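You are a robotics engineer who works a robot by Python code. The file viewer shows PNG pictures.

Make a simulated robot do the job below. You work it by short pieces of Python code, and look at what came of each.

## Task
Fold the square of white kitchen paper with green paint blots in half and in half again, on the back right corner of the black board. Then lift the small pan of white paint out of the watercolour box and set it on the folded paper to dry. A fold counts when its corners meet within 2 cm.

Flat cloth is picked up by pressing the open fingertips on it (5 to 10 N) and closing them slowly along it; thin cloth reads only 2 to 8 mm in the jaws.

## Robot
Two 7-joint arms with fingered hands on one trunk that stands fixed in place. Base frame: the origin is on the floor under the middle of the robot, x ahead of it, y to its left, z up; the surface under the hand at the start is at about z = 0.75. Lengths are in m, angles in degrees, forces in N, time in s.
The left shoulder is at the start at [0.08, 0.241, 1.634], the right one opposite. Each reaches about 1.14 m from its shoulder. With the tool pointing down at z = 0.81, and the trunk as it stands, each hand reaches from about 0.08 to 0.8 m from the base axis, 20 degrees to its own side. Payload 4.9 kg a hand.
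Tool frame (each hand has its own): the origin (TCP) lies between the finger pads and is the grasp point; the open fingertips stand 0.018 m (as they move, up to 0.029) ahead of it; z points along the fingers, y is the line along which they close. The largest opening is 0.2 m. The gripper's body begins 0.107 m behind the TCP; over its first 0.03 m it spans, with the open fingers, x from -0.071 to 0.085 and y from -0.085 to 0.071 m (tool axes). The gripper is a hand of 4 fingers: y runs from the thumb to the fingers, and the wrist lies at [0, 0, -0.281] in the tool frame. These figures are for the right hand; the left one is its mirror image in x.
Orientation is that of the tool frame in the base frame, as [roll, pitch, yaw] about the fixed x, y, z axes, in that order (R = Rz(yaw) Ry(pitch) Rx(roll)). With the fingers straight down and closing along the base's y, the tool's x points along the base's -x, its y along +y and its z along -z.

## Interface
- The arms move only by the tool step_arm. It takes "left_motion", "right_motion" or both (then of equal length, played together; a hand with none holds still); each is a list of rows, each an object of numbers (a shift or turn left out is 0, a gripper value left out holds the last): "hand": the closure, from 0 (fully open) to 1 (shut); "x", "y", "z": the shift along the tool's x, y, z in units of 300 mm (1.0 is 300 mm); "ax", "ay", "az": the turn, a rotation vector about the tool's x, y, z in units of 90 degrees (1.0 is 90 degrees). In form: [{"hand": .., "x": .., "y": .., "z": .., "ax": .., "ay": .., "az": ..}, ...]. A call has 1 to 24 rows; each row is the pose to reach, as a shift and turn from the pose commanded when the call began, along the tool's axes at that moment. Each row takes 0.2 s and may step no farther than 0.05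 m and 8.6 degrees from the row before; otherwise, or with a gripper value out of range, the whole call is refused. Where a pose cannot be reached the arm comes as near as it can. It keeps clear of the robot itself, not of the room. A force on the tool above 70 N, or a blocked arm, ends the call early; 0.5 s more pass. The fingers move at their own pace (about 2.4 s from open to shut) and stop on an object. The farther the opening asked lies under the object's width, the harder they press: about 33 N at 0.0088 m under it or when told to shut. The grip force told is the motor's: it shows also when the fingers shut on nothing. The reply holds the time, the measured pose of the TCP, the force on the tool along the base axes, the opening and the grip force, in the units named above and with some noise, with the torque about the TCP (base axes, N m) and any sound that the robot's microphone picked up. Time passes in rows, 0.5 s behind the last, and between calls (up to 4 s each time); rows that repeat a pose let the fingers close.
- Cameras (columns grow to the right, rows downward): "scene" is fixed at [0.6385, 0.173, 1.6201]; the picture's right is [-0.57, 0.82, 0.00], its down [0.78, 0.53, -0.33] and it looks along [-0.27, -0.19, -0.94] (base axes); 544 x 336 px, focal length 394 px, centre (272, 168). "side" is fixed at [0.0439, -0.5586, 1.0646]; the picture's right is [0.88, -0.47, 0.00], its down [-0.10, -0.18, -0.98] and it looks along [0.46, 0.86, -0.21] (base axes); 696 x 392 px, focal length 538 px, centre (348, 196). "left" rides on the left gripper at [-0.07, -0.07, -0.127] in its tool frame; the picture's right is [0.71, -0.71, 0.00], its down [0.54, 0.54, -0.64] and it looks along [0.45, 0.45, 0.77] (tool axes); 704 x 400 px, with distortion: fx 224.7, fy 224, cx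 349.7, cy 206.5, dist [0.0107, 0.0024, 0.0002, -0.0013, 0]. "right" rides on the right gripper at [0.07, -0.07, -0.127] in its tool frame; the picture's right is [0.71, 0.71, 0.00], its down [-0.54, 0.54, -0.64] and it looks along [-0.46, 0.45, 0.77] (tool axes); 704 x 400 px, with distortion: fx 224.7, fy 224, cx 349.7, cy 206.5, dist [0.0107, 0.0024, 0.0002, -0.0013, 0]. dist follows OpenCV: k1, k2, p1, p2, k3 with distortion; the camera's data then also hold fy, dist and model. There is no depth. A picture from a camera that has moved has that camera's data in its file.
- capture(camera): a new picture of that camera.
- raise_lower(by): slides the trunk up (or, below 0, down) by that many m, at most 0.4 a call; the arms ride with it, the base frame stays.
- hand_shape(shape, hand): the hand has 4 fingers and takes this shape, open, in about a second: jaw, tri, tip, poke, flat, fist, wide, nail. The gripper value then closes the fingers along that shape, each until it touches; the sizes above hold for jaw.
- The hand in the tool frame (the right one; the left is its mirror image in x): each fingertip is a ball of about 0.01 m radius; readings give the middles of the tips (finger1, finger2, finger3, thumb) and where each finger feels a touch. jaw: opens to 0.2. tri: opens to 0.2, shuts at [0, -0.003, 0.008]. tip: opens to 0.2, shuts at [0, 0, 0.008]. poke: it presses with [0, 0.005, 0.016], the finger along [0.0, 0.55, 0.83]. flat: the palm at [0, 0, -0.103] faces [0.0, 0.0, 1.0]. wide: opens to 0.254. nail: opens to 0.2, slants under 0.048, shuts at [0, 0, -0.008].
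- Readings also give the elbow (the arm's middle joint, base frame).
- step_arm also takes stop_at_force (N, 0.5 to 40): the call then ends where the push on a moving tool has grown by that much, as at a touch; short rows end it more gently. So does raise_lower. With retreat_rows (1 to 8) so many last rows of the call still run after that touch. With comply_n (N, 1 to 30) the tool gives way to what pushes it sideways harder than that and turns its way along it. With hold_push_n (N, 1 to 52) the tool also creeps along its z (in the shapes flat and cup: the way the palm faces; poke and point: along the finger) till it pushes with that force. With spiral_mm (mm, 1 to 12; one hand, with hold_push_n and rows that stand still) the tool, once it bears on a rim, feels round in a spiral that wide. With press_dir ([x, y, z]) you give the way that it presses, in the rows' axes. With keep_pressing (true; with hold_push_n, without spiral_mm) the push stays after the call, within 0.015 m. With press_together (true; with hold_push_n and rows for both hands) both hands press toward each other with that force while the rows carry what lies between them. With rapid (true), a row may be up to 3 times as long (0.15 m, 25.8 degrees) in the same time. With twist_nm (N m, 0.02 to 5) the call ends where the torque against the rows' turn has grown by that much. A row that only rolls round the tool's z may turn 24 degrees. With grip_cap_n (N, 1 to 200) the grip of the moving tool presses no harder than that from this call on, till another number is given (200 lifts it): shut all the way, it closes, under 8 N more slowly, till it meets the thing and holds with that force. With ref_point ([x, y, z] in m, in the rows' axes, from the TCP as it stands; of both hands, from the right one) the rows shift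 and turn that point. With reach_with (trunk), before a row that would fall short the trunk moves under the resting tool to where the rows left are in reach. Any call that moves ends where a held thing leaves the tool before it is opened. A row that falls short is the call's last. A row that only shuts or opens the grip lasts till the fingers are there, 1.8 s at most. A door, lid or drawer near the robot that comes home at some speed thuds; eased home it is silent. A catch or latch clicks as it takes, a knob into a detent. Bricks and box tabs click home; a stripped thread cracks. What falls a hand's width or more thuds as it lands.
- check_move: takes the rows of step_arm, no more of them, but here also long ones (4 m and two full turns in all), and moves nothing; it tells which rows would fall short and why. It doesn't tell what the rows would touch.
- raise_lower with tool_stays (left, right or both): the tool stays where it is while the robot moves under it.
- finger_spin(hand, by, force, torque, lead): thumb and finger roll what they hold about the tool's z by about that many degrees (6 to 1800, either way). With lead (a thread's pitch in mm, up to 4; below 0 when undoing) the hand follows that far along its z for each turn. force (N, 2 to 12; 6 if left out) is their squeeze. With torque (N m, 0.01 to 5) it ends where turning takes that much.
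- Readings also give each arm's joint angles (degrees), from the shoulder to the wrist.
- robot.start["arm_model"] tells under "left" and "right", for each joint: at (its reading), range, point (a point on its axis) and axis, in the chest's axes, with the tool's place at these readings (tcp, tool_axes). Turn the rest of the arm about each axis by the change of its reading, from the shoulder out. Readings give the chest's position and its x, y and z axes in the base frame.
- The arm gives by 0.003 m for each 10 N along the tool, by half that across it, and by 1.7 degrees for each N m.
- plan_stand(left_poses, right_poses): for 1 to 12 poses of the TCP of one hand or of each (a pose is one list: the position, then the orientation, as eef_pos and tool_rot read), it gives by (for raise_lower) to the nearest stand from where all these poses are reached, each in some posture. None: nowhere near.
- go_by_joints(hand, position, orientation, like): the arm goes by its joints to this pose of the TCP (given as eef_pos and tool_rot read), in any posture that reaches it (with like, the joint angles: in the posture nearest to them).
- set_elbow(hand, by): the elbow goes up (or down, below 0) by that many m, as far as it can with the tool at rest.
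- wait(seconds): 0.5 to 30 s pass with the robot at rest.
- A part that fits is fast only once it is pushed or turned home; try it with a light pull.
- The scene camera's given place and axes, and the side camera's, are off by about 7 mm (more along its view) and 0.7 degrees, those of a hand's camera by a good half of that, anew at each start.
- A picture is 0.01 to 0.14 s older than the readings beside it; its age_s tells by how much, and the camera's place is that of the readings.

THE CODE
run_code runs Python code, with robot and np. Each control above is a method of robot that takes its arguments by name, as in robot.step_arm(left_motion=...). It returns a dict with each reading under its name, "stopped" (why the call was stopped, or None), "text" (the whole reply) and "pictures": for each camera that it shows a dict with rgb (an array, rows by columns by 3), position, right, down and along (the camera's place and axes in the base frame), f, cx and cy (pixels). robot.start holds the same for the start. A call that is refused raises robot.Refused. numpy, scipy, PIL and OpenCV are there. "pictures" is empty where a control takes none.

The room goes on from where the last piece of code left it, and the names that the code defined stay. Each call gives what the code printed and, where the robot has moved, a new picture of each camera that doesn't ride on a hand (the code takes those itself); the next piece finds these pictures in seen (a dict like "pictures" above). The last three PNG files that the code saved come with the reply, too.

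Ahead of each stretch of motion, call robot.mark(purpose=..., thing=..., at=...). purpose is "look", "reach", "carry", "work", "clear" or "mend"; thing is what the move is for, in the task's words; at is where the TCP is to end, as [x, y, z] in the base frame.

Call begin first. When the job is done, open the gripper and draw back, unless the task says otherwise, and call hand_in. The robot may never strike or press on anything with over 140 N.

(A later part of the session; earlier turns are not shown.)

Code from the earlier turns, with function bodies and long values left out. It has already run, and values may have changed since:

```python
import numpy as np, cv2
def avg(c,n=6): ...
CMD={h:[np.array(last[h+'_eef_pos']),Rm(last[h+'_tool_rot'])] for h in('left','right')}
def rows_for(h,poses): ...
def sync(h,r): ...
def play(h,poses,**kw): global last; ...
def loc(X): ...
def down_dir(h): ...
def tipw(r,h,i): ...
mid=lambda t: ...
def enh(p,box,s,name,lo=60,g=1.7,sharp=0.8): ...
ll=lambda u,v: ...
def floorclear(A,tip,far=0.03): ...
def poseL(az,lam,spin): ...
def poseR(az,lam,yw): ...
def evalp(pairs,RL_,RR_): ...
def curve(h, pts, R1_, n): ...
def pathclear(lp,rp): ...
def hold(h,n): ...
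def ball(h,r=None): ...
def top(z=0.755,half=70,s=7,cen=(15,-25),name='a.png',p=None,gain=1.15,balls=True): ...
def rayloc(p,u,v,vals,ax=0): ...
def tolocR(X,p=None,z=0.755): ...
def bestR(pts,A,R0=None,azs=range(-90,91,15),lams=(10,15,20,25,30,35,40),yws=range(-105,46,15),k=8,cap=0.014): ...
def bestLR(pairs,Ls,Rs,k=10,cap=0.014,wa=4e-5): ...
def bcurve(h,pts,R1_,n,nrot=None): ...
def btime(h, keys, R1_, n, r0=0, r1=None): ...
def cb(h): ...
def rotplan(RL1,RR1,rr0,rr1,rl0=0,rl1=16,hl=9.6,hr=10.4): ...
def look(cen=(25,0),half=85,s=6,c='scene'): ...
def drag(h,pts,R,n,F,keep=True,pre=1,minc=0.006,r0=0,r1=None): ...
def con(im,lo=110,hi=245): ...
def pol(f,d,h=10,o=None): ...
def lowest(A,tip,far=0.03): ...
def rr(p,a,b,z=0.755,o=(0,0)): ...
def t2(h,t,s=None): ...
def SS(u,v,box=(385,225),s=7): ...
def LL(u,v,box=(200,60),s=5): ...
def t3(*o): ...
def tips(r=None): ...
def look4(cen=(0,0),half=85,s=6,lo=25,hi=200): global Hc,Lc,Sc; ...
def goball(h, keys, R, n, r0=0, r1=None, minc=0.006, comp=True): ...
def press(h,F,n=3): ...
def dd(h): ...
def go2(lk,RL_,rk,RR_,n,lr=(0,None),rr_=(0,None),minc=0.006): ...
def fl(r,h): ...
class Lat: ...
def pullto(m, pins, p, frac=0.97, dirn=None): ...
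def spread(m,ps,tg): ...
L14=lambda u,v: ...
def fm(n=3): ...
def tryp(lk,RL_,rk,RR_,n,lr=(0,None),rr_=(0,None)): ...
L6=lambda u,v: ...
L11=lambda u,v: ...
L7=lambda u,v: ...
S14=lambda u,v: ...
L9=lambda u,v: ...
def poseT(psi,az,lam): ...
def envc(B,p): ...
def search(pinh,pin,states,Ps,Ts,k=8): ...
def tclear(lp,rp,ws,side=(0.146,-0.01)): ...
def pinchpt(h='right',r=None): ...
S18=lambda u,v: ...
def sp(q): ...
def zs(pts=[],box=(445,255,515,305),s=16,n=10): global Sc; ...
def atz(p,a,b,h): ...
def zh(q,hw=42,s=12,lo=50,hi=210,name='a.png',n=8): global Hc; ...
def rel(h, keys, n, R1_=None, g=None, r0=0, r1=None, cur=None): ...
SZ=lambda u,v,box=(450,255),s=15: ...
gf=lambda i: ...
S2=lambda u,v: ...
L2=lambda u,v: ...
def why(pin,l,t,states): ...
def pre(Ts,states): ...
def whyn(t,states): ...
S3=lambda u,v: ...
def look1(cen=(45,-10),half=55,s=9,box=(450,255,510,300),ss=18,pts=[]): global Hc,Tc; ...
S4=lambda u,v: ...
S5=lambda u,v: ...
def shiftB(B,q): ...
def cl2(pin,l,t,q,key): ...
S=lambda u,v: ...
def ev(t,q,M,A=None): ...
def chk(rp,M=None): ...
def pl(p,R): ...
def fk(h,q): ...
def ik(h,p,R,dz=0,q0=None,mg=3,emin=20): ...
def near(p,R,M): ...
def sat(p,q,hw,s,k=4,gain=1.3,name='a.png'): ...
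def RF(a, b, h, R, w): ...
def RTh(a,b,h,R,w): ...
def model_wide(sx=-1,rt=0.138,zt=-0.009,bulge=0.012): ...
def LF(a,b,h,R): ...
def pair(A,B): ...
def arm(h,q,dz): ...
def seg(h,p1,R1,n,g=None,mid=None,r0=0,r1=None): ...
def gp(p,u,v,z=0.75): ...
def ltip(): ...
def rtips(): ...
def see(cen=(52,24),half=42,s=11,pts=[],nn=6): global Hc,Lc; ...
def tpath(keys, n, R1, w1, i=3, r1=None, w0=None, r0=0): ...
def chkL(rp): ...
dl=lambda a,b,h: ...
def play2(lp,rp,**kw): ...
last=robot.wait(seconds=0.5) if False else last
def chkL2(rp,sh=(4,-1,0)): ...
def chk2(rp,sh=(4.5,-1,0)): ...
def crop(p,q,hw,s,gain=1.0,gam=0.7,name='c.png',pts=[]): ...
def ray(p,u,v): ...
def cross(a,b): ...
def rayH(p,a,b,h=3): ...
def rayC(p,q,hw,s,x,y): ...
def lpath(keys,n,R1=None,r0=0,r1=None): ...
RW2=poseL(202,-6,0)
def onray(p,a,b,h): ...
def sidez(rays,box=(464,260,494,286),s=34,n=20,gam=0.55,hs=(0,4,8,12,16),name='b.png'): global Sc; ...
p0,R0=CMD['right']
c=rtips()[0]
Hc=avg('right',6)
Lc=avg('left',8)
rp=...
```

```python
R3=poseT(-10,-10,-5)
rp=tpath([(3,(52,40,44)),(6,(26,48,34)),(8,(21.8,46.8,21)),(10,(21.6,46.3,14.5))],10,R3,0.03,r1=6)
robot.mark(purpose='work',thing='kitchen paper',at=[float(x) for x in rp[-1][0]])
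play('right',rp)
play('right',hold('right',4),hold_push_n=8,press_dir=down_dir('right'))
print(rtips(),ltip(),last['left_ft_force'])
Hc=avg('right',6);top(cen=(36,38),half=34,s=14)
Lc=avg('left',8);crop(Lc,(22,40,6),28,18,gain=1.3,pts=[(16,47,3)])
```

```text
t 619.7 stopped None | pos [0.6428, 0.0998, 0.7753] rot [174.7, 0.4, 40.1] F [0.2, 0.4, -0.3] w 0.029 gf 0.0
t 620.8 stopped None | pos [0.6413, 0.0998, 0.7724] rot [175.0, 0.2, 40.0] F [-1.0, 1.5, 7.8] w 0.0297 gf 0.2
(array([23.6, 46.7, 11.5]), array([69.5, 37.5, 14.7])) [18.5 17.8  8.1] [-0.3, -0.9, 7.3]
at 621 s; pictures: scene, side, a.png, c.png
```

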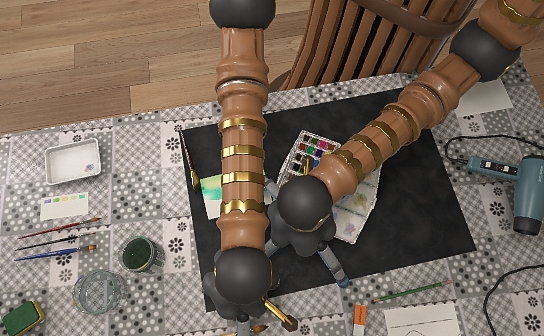

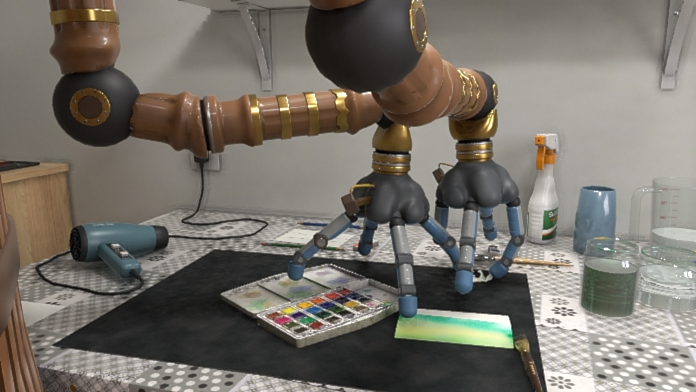

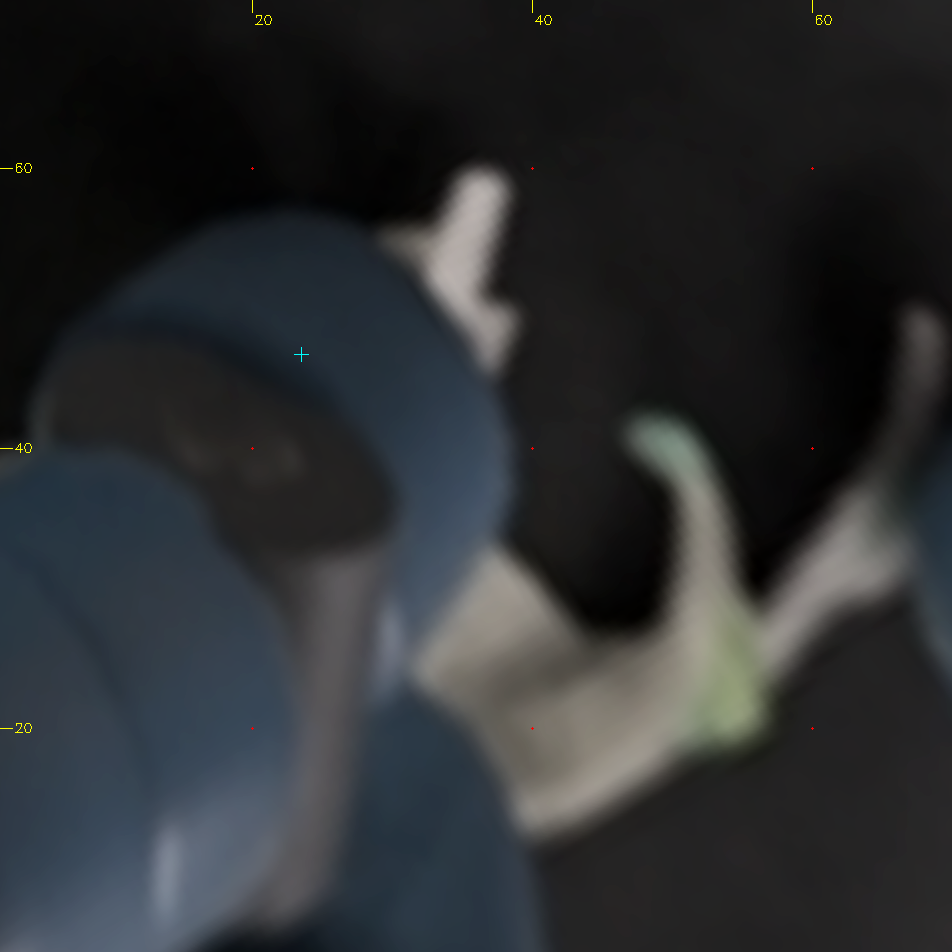

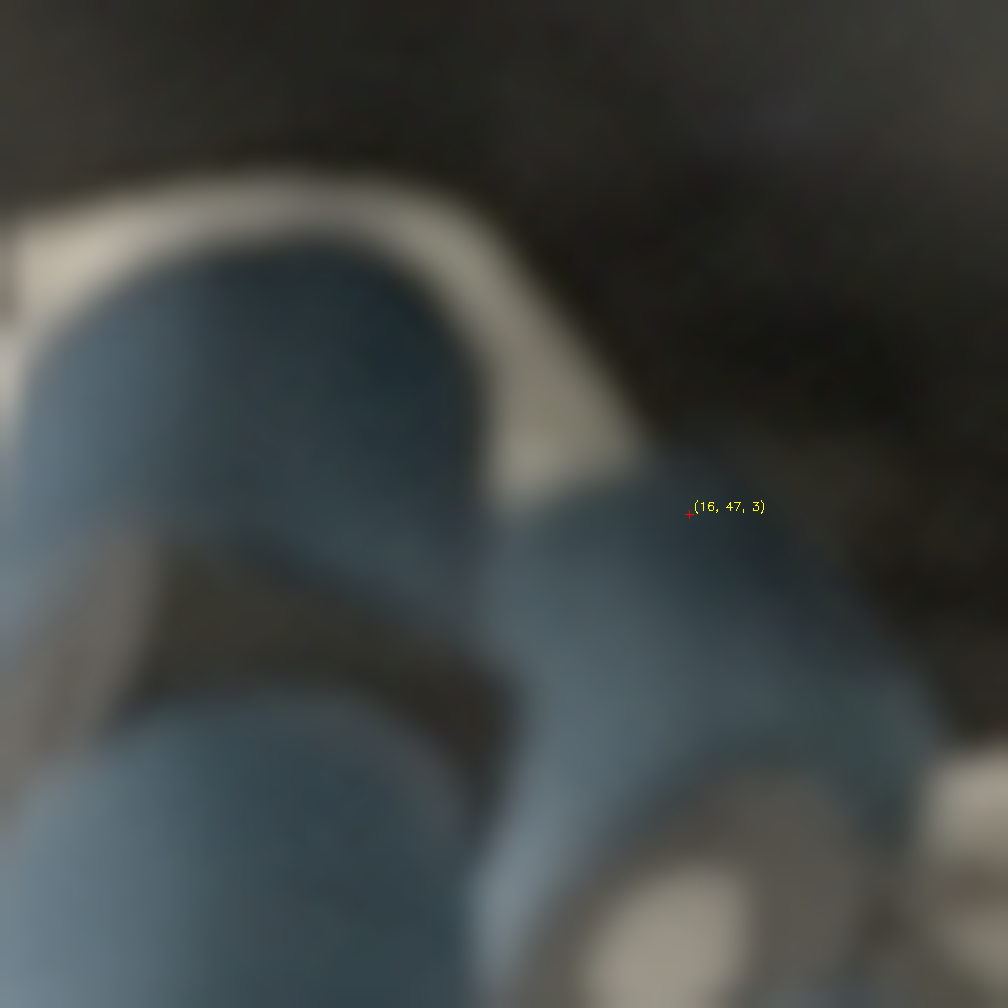

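```python
c=rtips()[0]
R4=poseT(-10,-10,-11)
rp=tpath([(7,(c[0]-1.5,c[1]+15,c[2]))],8,R4,0.03,r1=3)
play('right',rp,hold_push_n=8,press_dir=down_dir('right'))
print(rtips(),ltip(),last['left_ft_force'])
Hc=avg('right',6);top(cen=(36,38),half=34,s=14)
Lc=avg('left',8);crop(Lc,(22,44,6),28,18,gain=1.3,pts=[(16,47,3)])
```

```text
t 622.3 stopped None | pos [0.6433, 0.102, 0.7738] rot [172.5, 0.4, 40.4] F [-3.1, -2.7, 9.0] w 0.0296 gf 0.1
(array([23.8, 48.7, 10.8]), array([69.9, 40.6, 17.2])) [20.2 18.4  9.6] [1.8, 0.4, 7.9]
at 622 s; pictures: scene, side, a.png, c.png
```

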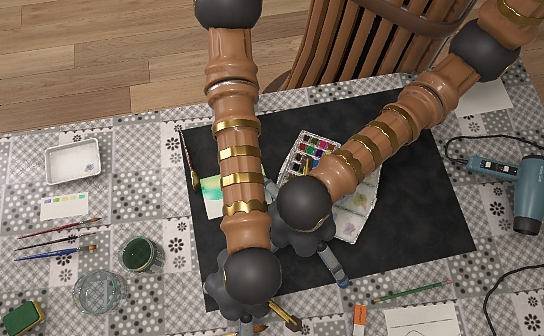

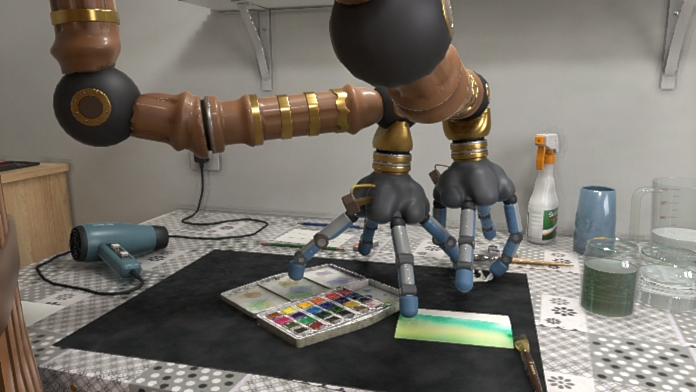

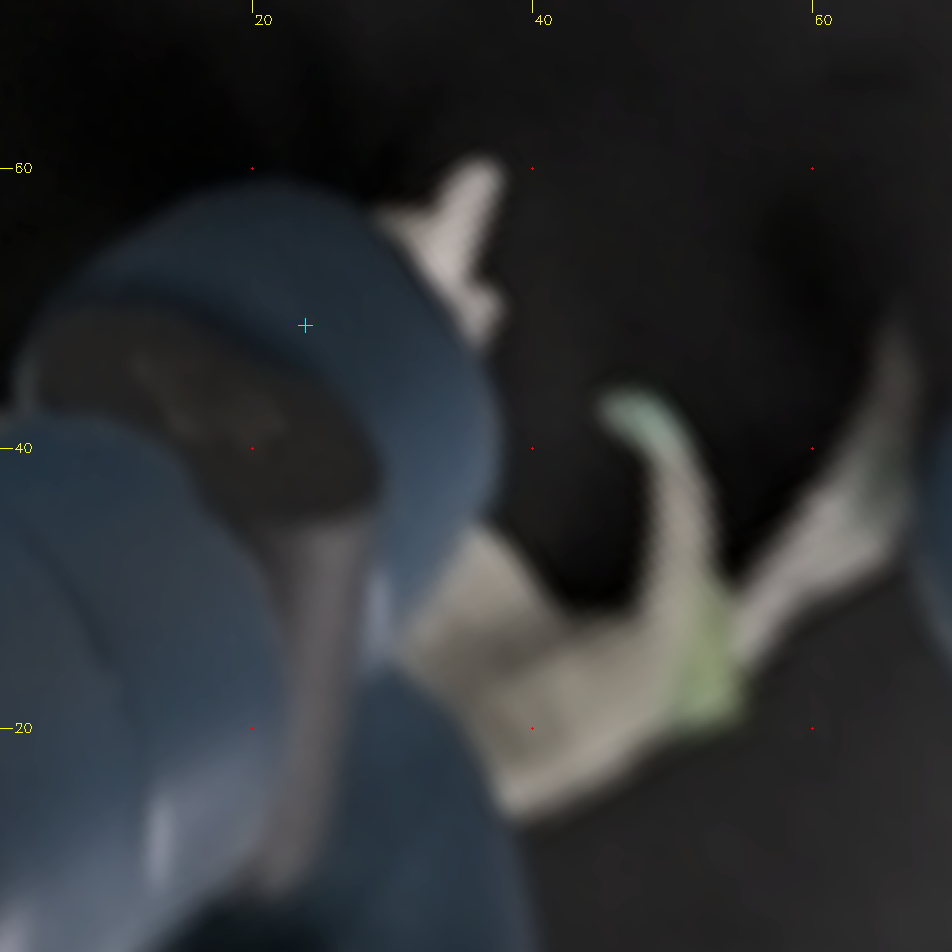

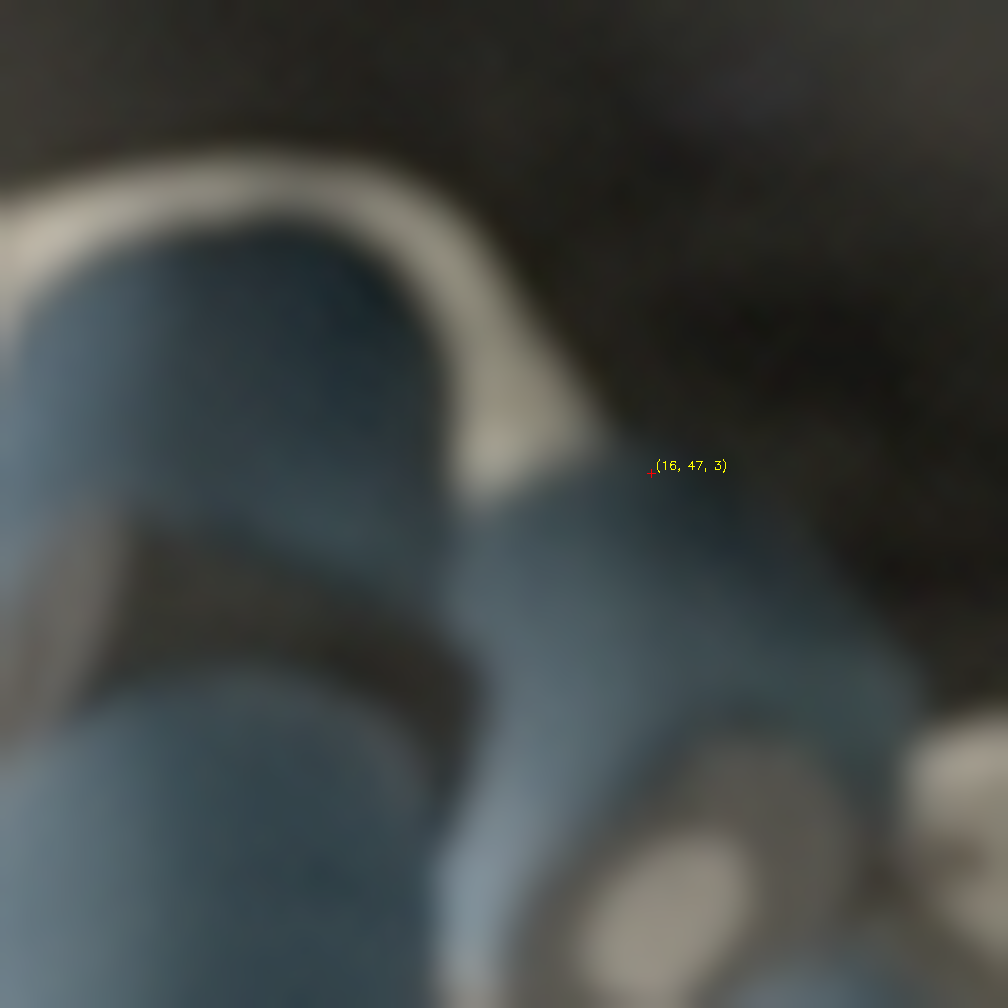

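```python
print(last['text'][:1500]); print(last['right_joint angles'], last['right_elbow'], last['left_elbow'])
p0,R0=CMD['right']
r=robot.check_move(right_motion=rows_for('right',[(p0+dl(-1.5*t,13*t,0),R0,None) for t in (0.25,0.5,0.75,1)]));print(r['text'])
```

```text
t: 622.3
left_eef_pos: [0.4745, 0.1381, 0.7625]
left_tool_rot: [-176.0, -0.2, 72.7]
left_ft_force: [1.8, 0.4, 7.9]
left_torque: [-0.33, -0.97, 0.03]
left_grip_width: 0.2535
left_finger_force: 0.0
left_shape: wide
left_fingertips: [[-0.1378, -0.0006, -0.0088], [0.0005, 0.1381, -0.0088], [0.1371, -0.0004, -0.0091], [-0.0004, -0.1368, -0.0121]]
left_joint angles: [-14.5, -4.2, -0.3, 99.5, -0.4, -99.1, -2.6]
left_elbow: [0.0928, 0.2367, 1.0456]
right_eef_pos: [0.6433, 0.102, 0.7738]
right_tool_rot: [172.5, 0.4, 40.4]
right_ft_force: [-3.1, -2.7, 9.0]
right_torque: [0.08, 0.19, 0.05]
right_grip_width: 0.0296
right_finger_force: 0.1
right_shape: tip
right_fingertips: [[0.1451, -0.0004, -0.0127], [0.0, 0.0239, 0.0078], [-0.1464, 0.0, -0.0138], [-0.0002, -0.0233, 0.008]]
right_joint angles: [-20.7, 29.1, -24.8, 59.2, 4.2, -86.6, 91.8]
right_elbow: [0.3067, -0.1359, 1.1211]
right hand out of reach, approached as far as the arm can: row 2 (row 2: the arm would meet the robot's body; short by 0.002 m and 2.0 degrees)
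right joints allow a turn about the tool's z of: [0.0, -290.0]
trunk travel left (down, up): [-0.512, 0.328]
chest position: [0.0039, 0.0011, 1.4939]
chest axes: [[1.0, -0.0001, -0.002], [0.0001, 1.0, -0.0005], [0.002, 0.0005, 1.0]]
[-20.7, 29.1, -24.8, 59.2, 4.2, -86.6, 91.8] [0.3067, -0.1359, 1.1211] [0.0928, 0.2367, 1.0456]
every row is in reach
right fingertips at the last pose, as now bent (base frame): [[0.759, 0.208, 0.783], [0.666, 0.094, 0.766], [0.538, 0.02, 0.783], [0.636, 0.129, 0.759]]
at 622 s; pictures: scene, side
```

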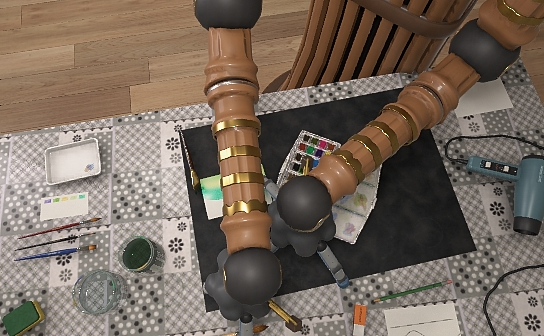

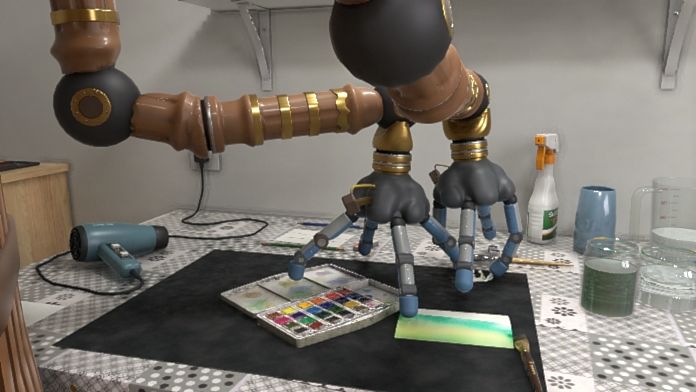

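```python
rp=[(p0+dl(-1.5*t,14*t,0),R0,None) for t in np.linspace(1/7,1,7)]+[(p0+dl(-1.5,14,0),R0,None)]
play('right',rp,hold_push_n=8,press_dir=down_dir('right'))
print(rtips(),ltip(),last['left_ft_force'])
Hc=avg('right',6);top(cen=(36,38),half=34,s=14)
Lc=avg('left',8);crop(Lc,(22,44,6),28,18,gain=1.3,pts=[(16,47,3)])
```

```text
t 623.1 stopped stopped in row 2 (left hand): the arm was blocked (arm near the other arm); the commanded pose is now the measured one | pos [0.6433, 0.1006, 0.7748] rot [172.8, 0.5, 40.4] F [1.0, -2.3, 3.1] w 0.0301 gf 0.1
(array([22.5, 47.9, 10.4]), array([70.7, 39.5, 18.1])) [18.1 17.4  9.6] [0.2, -0.2, 1.5]
at 623 s; pictures: scene, side, a.png, c.png
```

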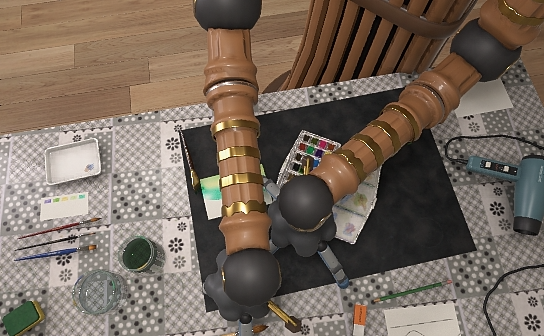

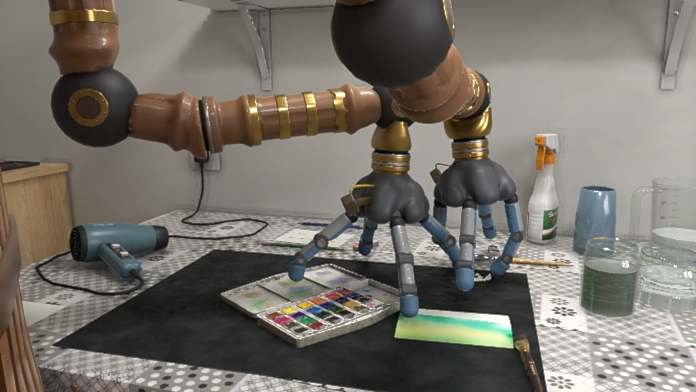

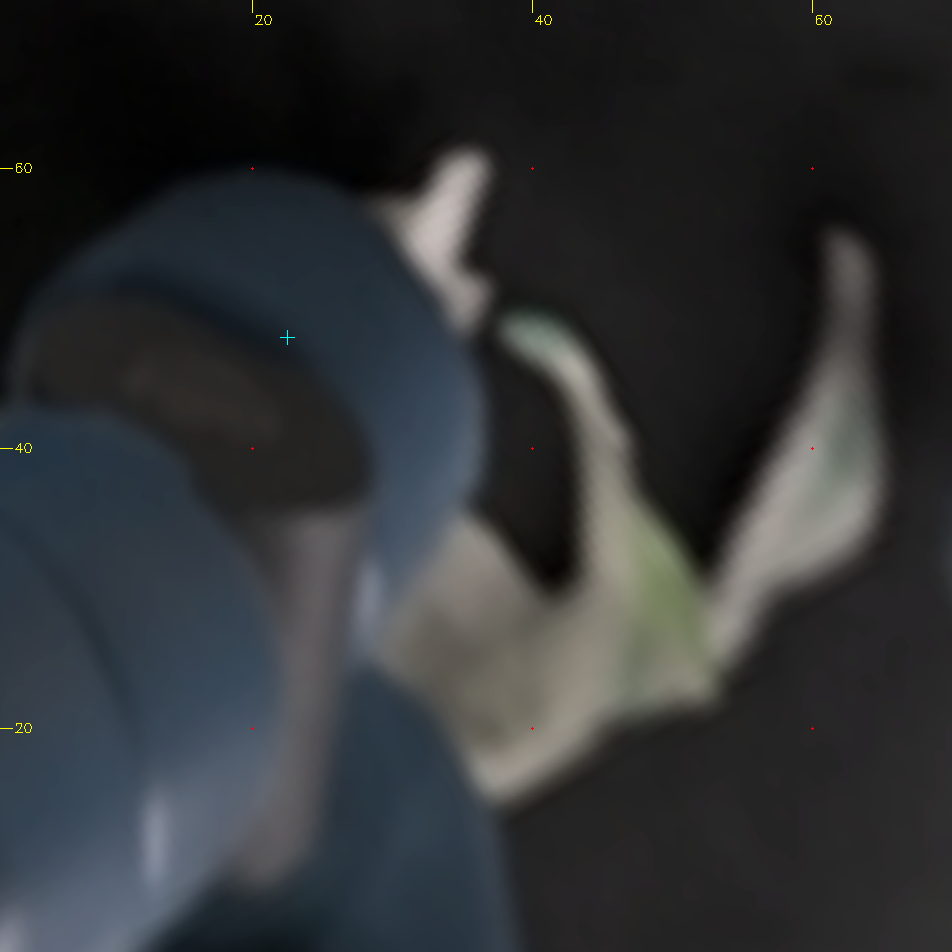

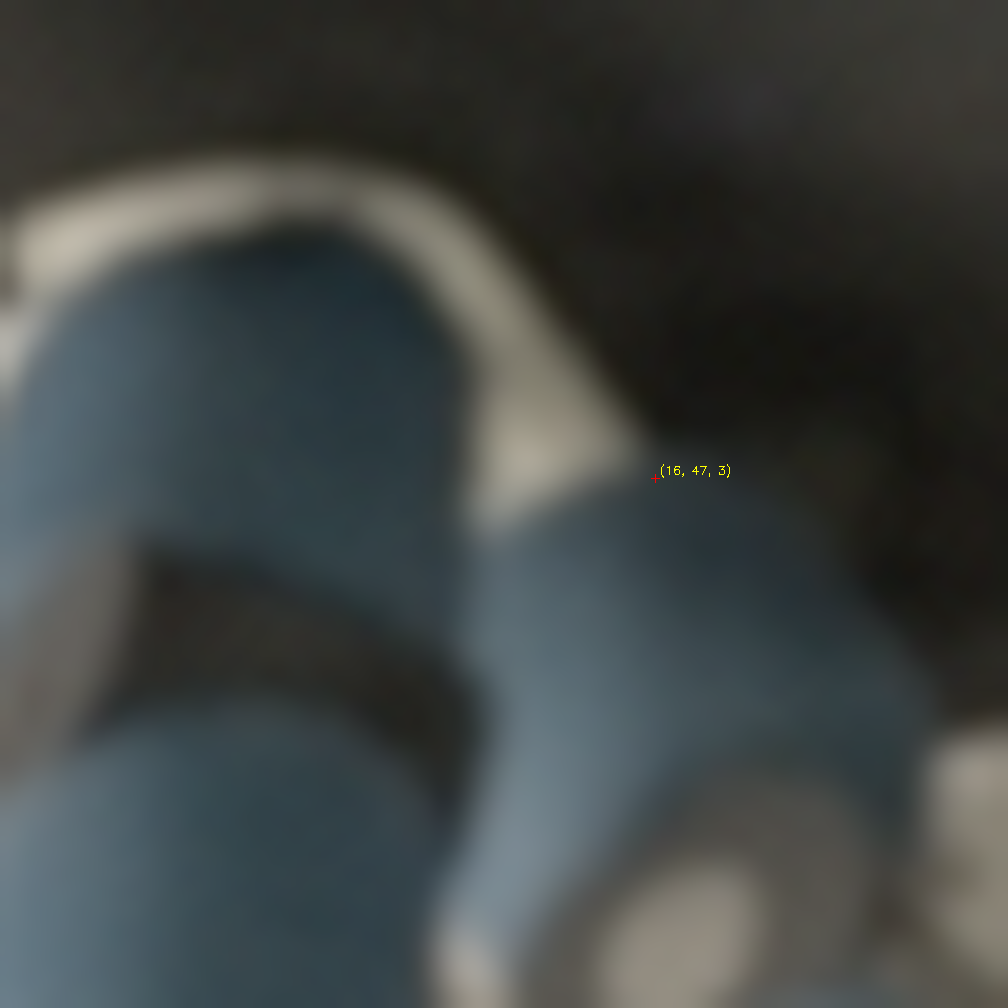

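```python
sync('left',last);sync('right',last)
c=rtips()[0]
R4=poseT(-10,-10,-3.5)
rp=tpath([(4,(c[0],c[1],c[2]+1.5))],5,R4,0.066,r1=4)
print(chk2(rp,(3,-0.5,0)))
robot.mark(purpose='mend',thing='kitchen paper',at=[float(x) for x in rp[-1][0]])
play('right',rp)
print(rtips())
p0,R0=CMD['left']
play('left',[(p0+dl(a,0,h),R0,None) for a,h in [(-0.5,-3),(-1.2,-6),(-2,-8.5),(-2,-8.5)]])
print(rtips(),ltip(),last['left_ft_force'],last['right_ft_force'])
Hc=avg('right',6);top(cen=(36,38),half=34,s=14)
```

```text
[(8, 99), (8, 91), (8, 83), (8, 77), (8, 77)]
t 624.6 stopped None | pos [0.6556, 0.0885, 0.7761] rot [176.0, 0.1, 40.9] F [-0.2, -0.5, 1.4] w 0.072 gf 0.0
(array([15.5, 50.8, 11.4]), array([105. ,  35. ,  19.9]))
t 626.2 stopped None | pos [0.4744, 0.1403, 0.7561] rot [-177.9, 0.0, 72.4] F [-1.2, 0.2, 7.8] w 0.2536 gf 0.0
(array([22.4, 50.4, 12.3]), array([105.1,  34.8,  19.5])) [20.6 18.8  9.1] [-1.2, 0.2, 7.8] [-0.4, 0.8, -0.2]
at 626 s; pictures: scene, side, a.png
```

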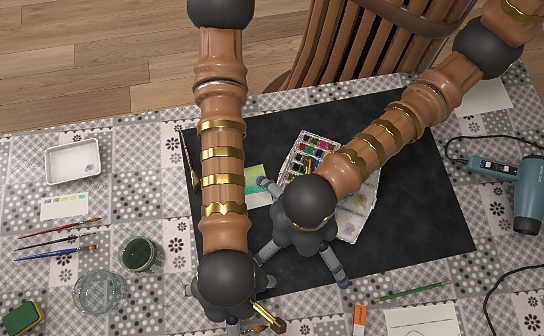

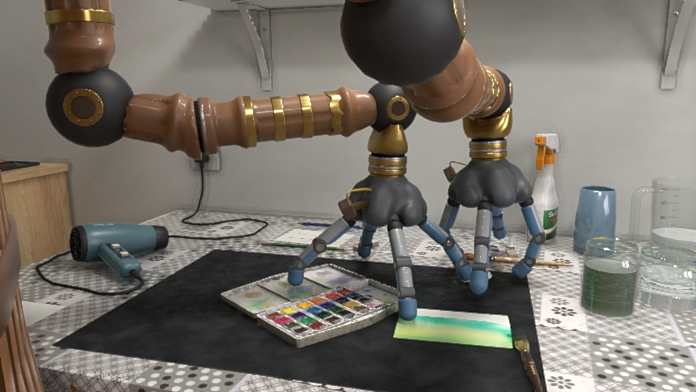

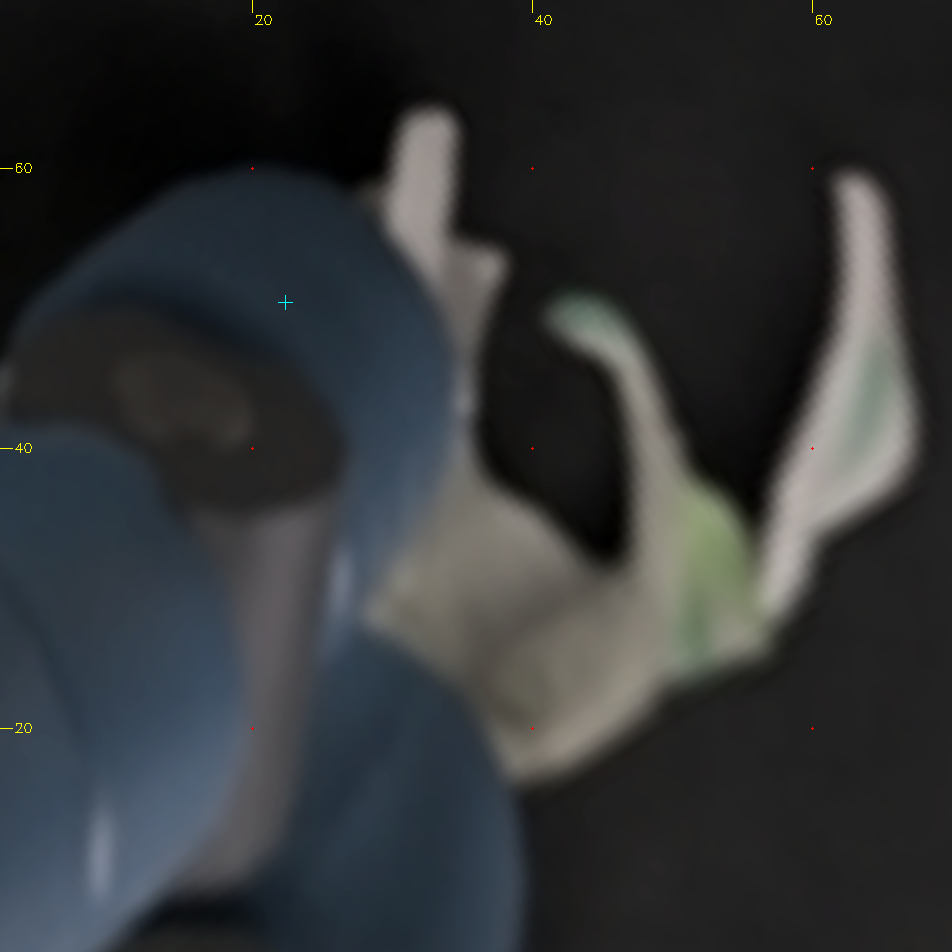

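```python
print([np.round(loc(tipw(last,'left',i)),1) for i in range(4)]);print(last['text'][:700])
```

```text
[array([ -58.6, -160.5,   12.9]), array([20.6, 18.8,  9.1]), array([-160.2,   95. ,   13.2]), array([-235.8,  -83.1,   21.2])]
t: 626.2
left_eef_pos: [0.4744, 0.1403, 0.7561]
left_tool_rot: [-177.9, 0.0, 72.4]
left_ft_force: [-1.2, 0.2, 7.8]
left_torque: [-0.31, -0.91, -0.06]
left_grip_width: 0.2536
left_finger_force: 0.0
left_shape: wide
left_fingertips: [[-0.1378, -0.0006, -0.0088], [-0.0006, 0.1394, -0.0101], [0.1371, -0.0004, -0.0091], [-0.0004, -0.1368, -0.0121]]
left_joint angles: [-14.3, -5.4, -0.2, 100.1, -0.2, -96.7, -2.9]
left_elbow: [0.0777, 0.2409, 1.0459]
right_eef_pos: [0.6557, 0.0883, 0.7757]
right_tool_rot: [176.0, 0.2, 40.8]
right_ft_force: [-0.4, 0.8, -0.2]
right_torque: [0.01, -0.01, -0.02]
right_grip_width: 0.0659
right_finger_force: 0.1
right_shape: tip
right_fingertips: [[0.1451, -0.0004, -0.01
at 626 s; pictures: none, as the robot has not moved
```

```python
p0,R0=CMD['left'];ct=loc(p0+R0@np.array([0,0.137,-0.009]));print(ct)
play('left',lpath([(2,tuple(ct))],3,RW2,r1=2))
print(ltip(),last['left_ft_force'],[np.round(loc(tipw(last,'left',i)),1) for i in range(4)])
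robot.mark(purpose='work',thing='kitchen paper',at=[float(x) for x in CMD['right'][0]+dl(-3,11,0)])
rp=tpath([(1,(22,49.5,16)),(2,(20.5,47.5,16)),(3,(20.3,47,13))],3,R4,0.066)
play('right',rp)
play('right',hold('right',4),hold_push_n=8,press_dir=down_dir('right'))
print(rtips(),ltip(),last['left_ft_force'])
if not last['stopped']:
    p0,R0=CMD['right']
    rp=[(p0+dl(-1.5*t,14*t,0),R0,None) for t in np.linspace(1/7,1,7)]+[(p0+dl(-1.5,14,0),R0,None)]
    play('right',rp,hold_push_n=8,press_dir=down_dir('right'))
    print(rtips(),ltip(),last['left_ft_force'])
Hc=avg('right',6);top(cen=(36,38),half=34,s=14)
Lc=avg('left',8);crop(Lc,(22,44,6),28,18,gain=1.3,pts=[(16,47,3)])
```

```text
[16.988  17.9748  2.2988]
t 627.0 stopped None | pos [0.4748, 0.1383, 0.7632] rot [-175.6, 0.1, 72.3] F [1.0, -1.1, 6.4] w 0.2536 gf 0.1
[21.1 18.6  9.4] [1.0, -1.1, 6.4] [array([ -56.9, -161.7,   20.3]), array([21.1, 18.6,  9.4]), array([-158.1,   93.9,   20.1]), array([-233.6,  -83.9,   33.8])]
t 628.0 stopped None | pos [0.6507, 0.0856, 0.7755] rot [176.0, 0.2, 40.8] F [0.3, -0.8, 0.5] w 0.066 gf 0.1
t 629.0 stopped None | pos [0.6504, 0.0868, 0.7726] rot [176.5, 0.1, 41.0] F [-1.6, -0.4, 7.5] w 0.0666 gf 0.1
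(array([20.7, 44.6,  9.4]), array([102. ,  30.5,  16.1])) [20.7 18.9 10.3] [2.6, -0.7, 7.1]
t 630.8 stopped None | pos [0.6579, 0.0972, 0.7737] rot [176.7, 0.4, 41.2] F [-2.0, -5.0, 8.8] w 0.0656 gf 0.0
(array([19.8, 57.2, 10.6]), array([101.2,  43.4,  17. ])) [20.1 20.1 10.6] [3.2, 1.2, 6.8]
at 631 s; pictures: scene, side, a.png, c.png
```

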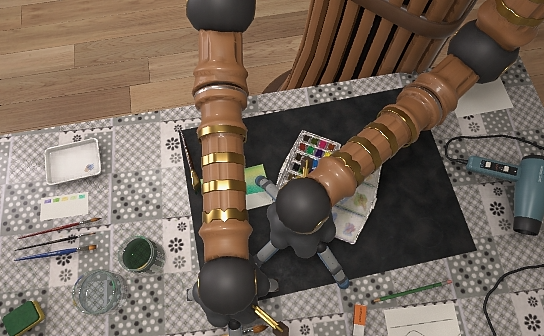

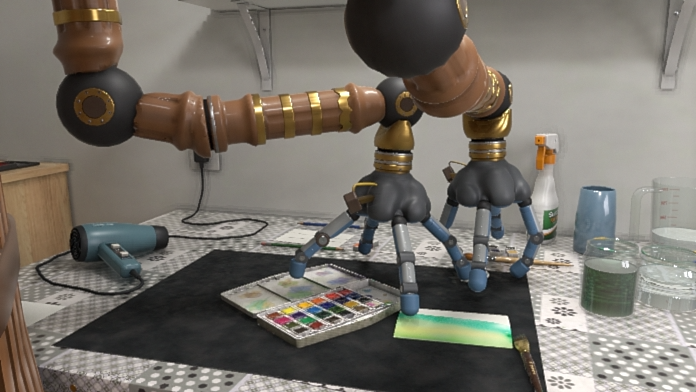

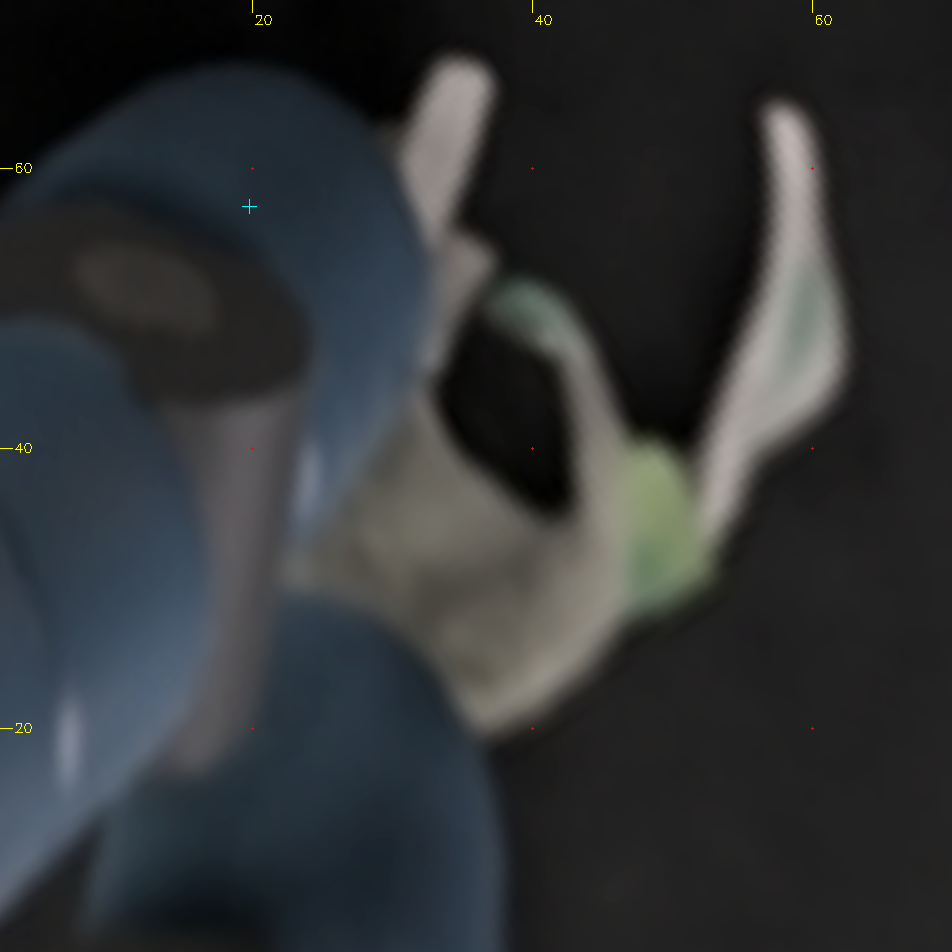

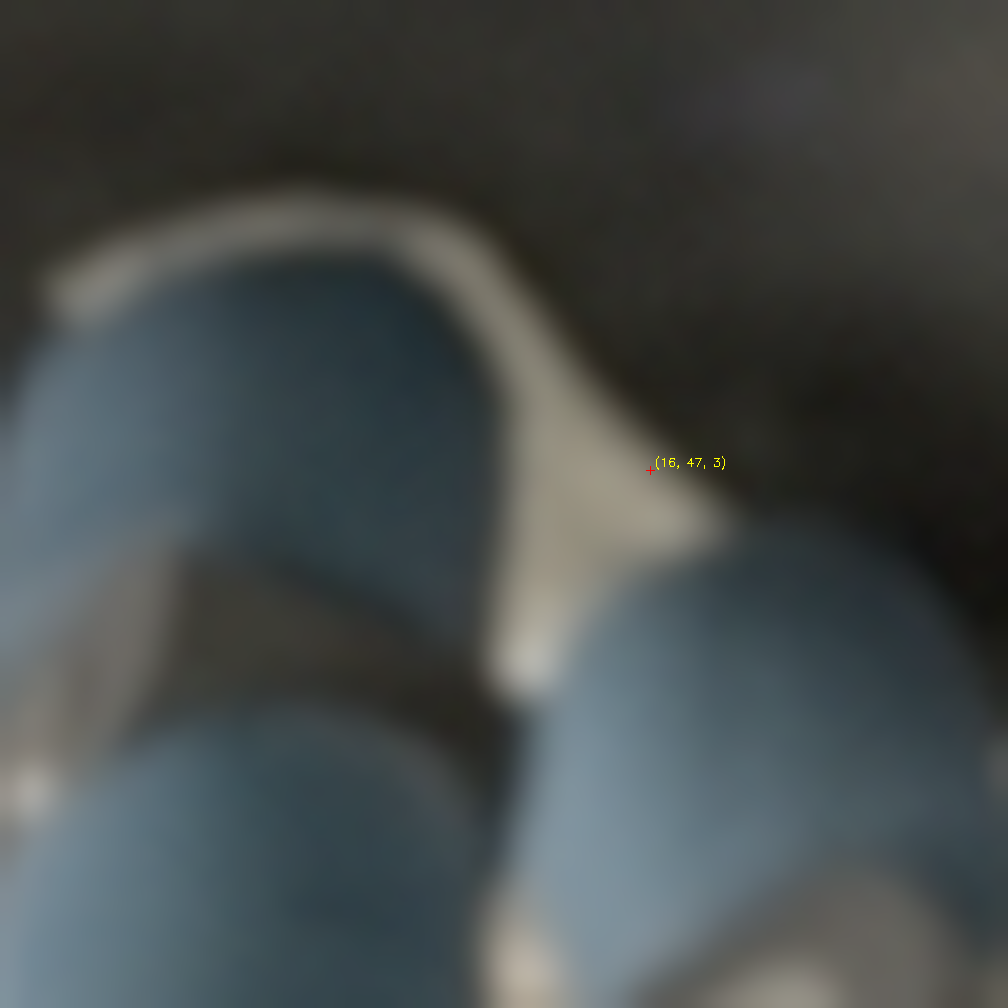

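```python
c=rtips()[0]
R5=poseT(-20,-20,-3.5)
rp=tpath([(1,(c[0],c[1],17)),(2,(c[0]+2,c[1]-1,29)),(7,(74,18,45))],7,R5,0.04,r0=2)
print(chk2(rp,(3,-0.5,0)))
robot.mark(purpose='clear',thing='kitchen paper',at=[float(x) for x in rp[-1][0]])
play('right',rp)
print(rtips(),ltip(),last['left_ft_force'])
Hc=avg('right',6);top(cen=(38,38),half=34,s=14)
Lc=avg('left',8);crop(Lc,(32,40,6),30,17,gain=1.1,pts=[(16,47,3)])
zs([],box=(450,250,510,295),s=17,n=6)
```

```text
[(17, 88), (16, 86), (14, 83), (13, 76), (13, 66), (17, 52), (27, 35)]
t 632.8 stopped None | pos [0.6623, 0.0402, 0.8058] rot [176.3, -0.3, 30.4] F [0.8, 0.6, -0.4] w 0.0415 gf 0.2
(array([74.2, 18.6, 44.7]), array([127.3,  -1.3,  48.2])) [18.8 19.9  8.3] [1.2, 1.8, 7.0]
at 633 s; pictures: scene, side, a.png, c.png, b.png
```

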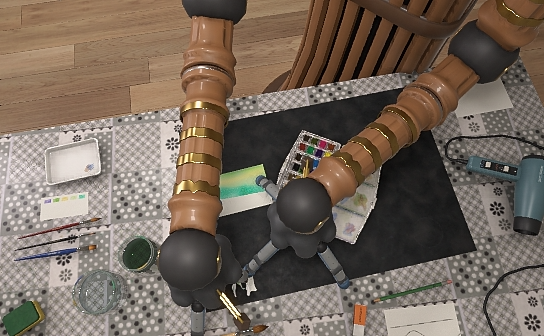

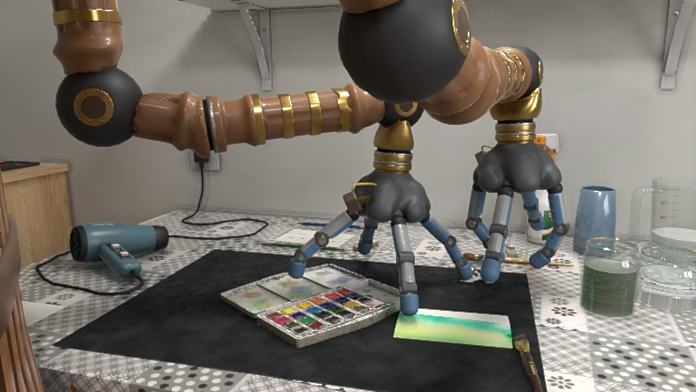

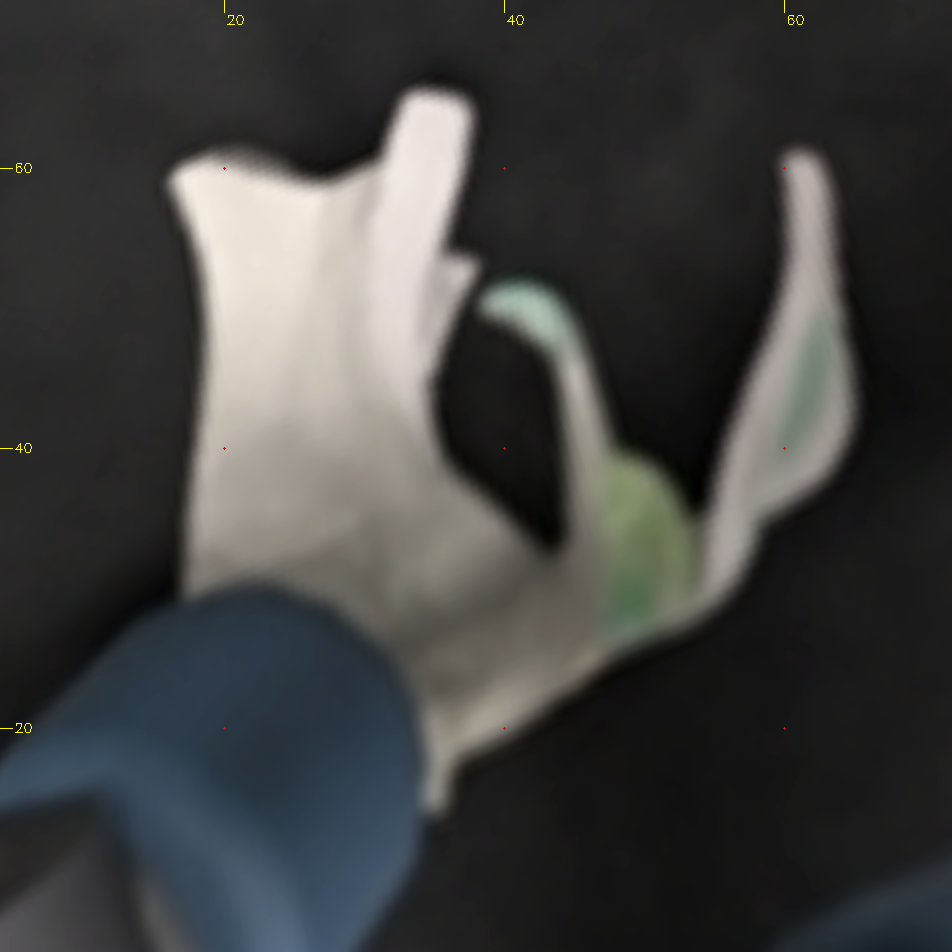

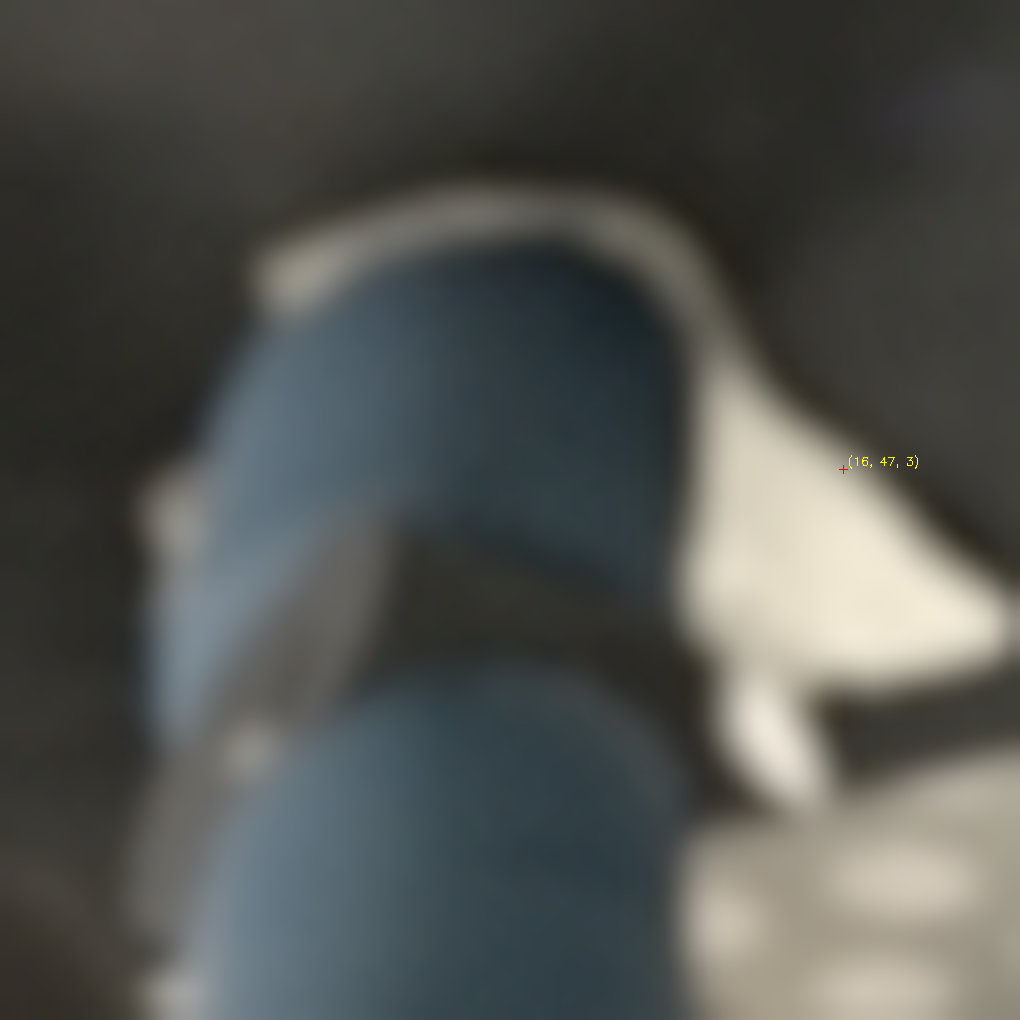

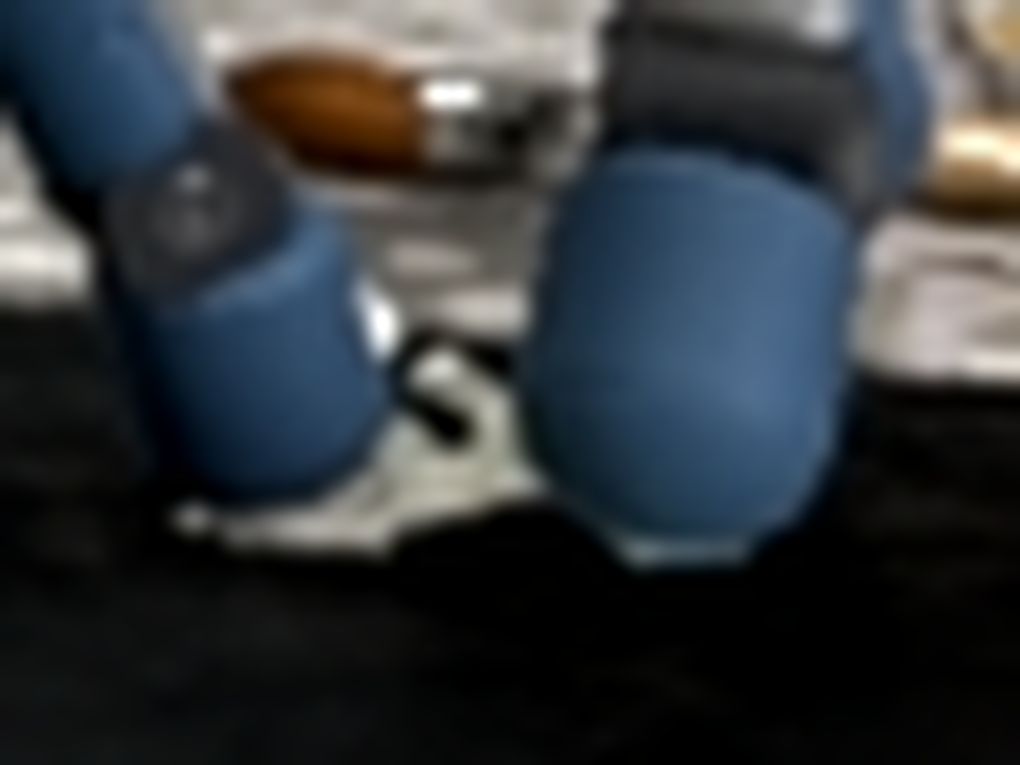

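```python
RW3=poseL(208,-6,0)
p0,R0=CMD['left'];ct=loc(p0+R0@np.array([0,0.137,-0.009]));print(ct)
rp=lpath([(2,(18.5,19.3,10)),(3,(19,19.8,17)),(5,(18,30,30)),(8,(15.5,54,28)),(10,(15.3,55.5,18)),(12,(15.3,55.5,11)),(15,(12.8,54.8,0.5))],16,RW3,r0=3,r1=8)
print([np.round(loc(rp[-1][0]+rp[-1][1]@np.array(t))) for t in last['left_fingertips']])
robot.mark(purpose='work',thing='kitchen paper',at=[float(x) for x in rp[-1][0]])
play('left',rp[:8])
print(ltip())
Hc=avg('right',6);top(cen=(38,38),half=34,s=14)
Lc=avg('left',8);crop(Lc,(34,40,6),30,17,gain=1.1,pts=[(16,59,3)])
zs([],box=(450,250,510,295),s=17,n=6)
```

```text
[16.988  17.9748  2.2988]
[array([ -43., -131.,   15.]), array([14., 55.,  0.]), array([-172.,  112.,   15.]), array([-227.,  -73.,   32.])]
t 635.0 stopped None | pos [0.4897, 0.1553, 0.7851] rot [-173.5, 0.1, 78.7] F [-0.3, 0.6, 0.4] w 0.253 gf 0.1
[14.8 53.5 26. ]
at 635 s; pictures: scene, side, a.png, c.png, b.png
```

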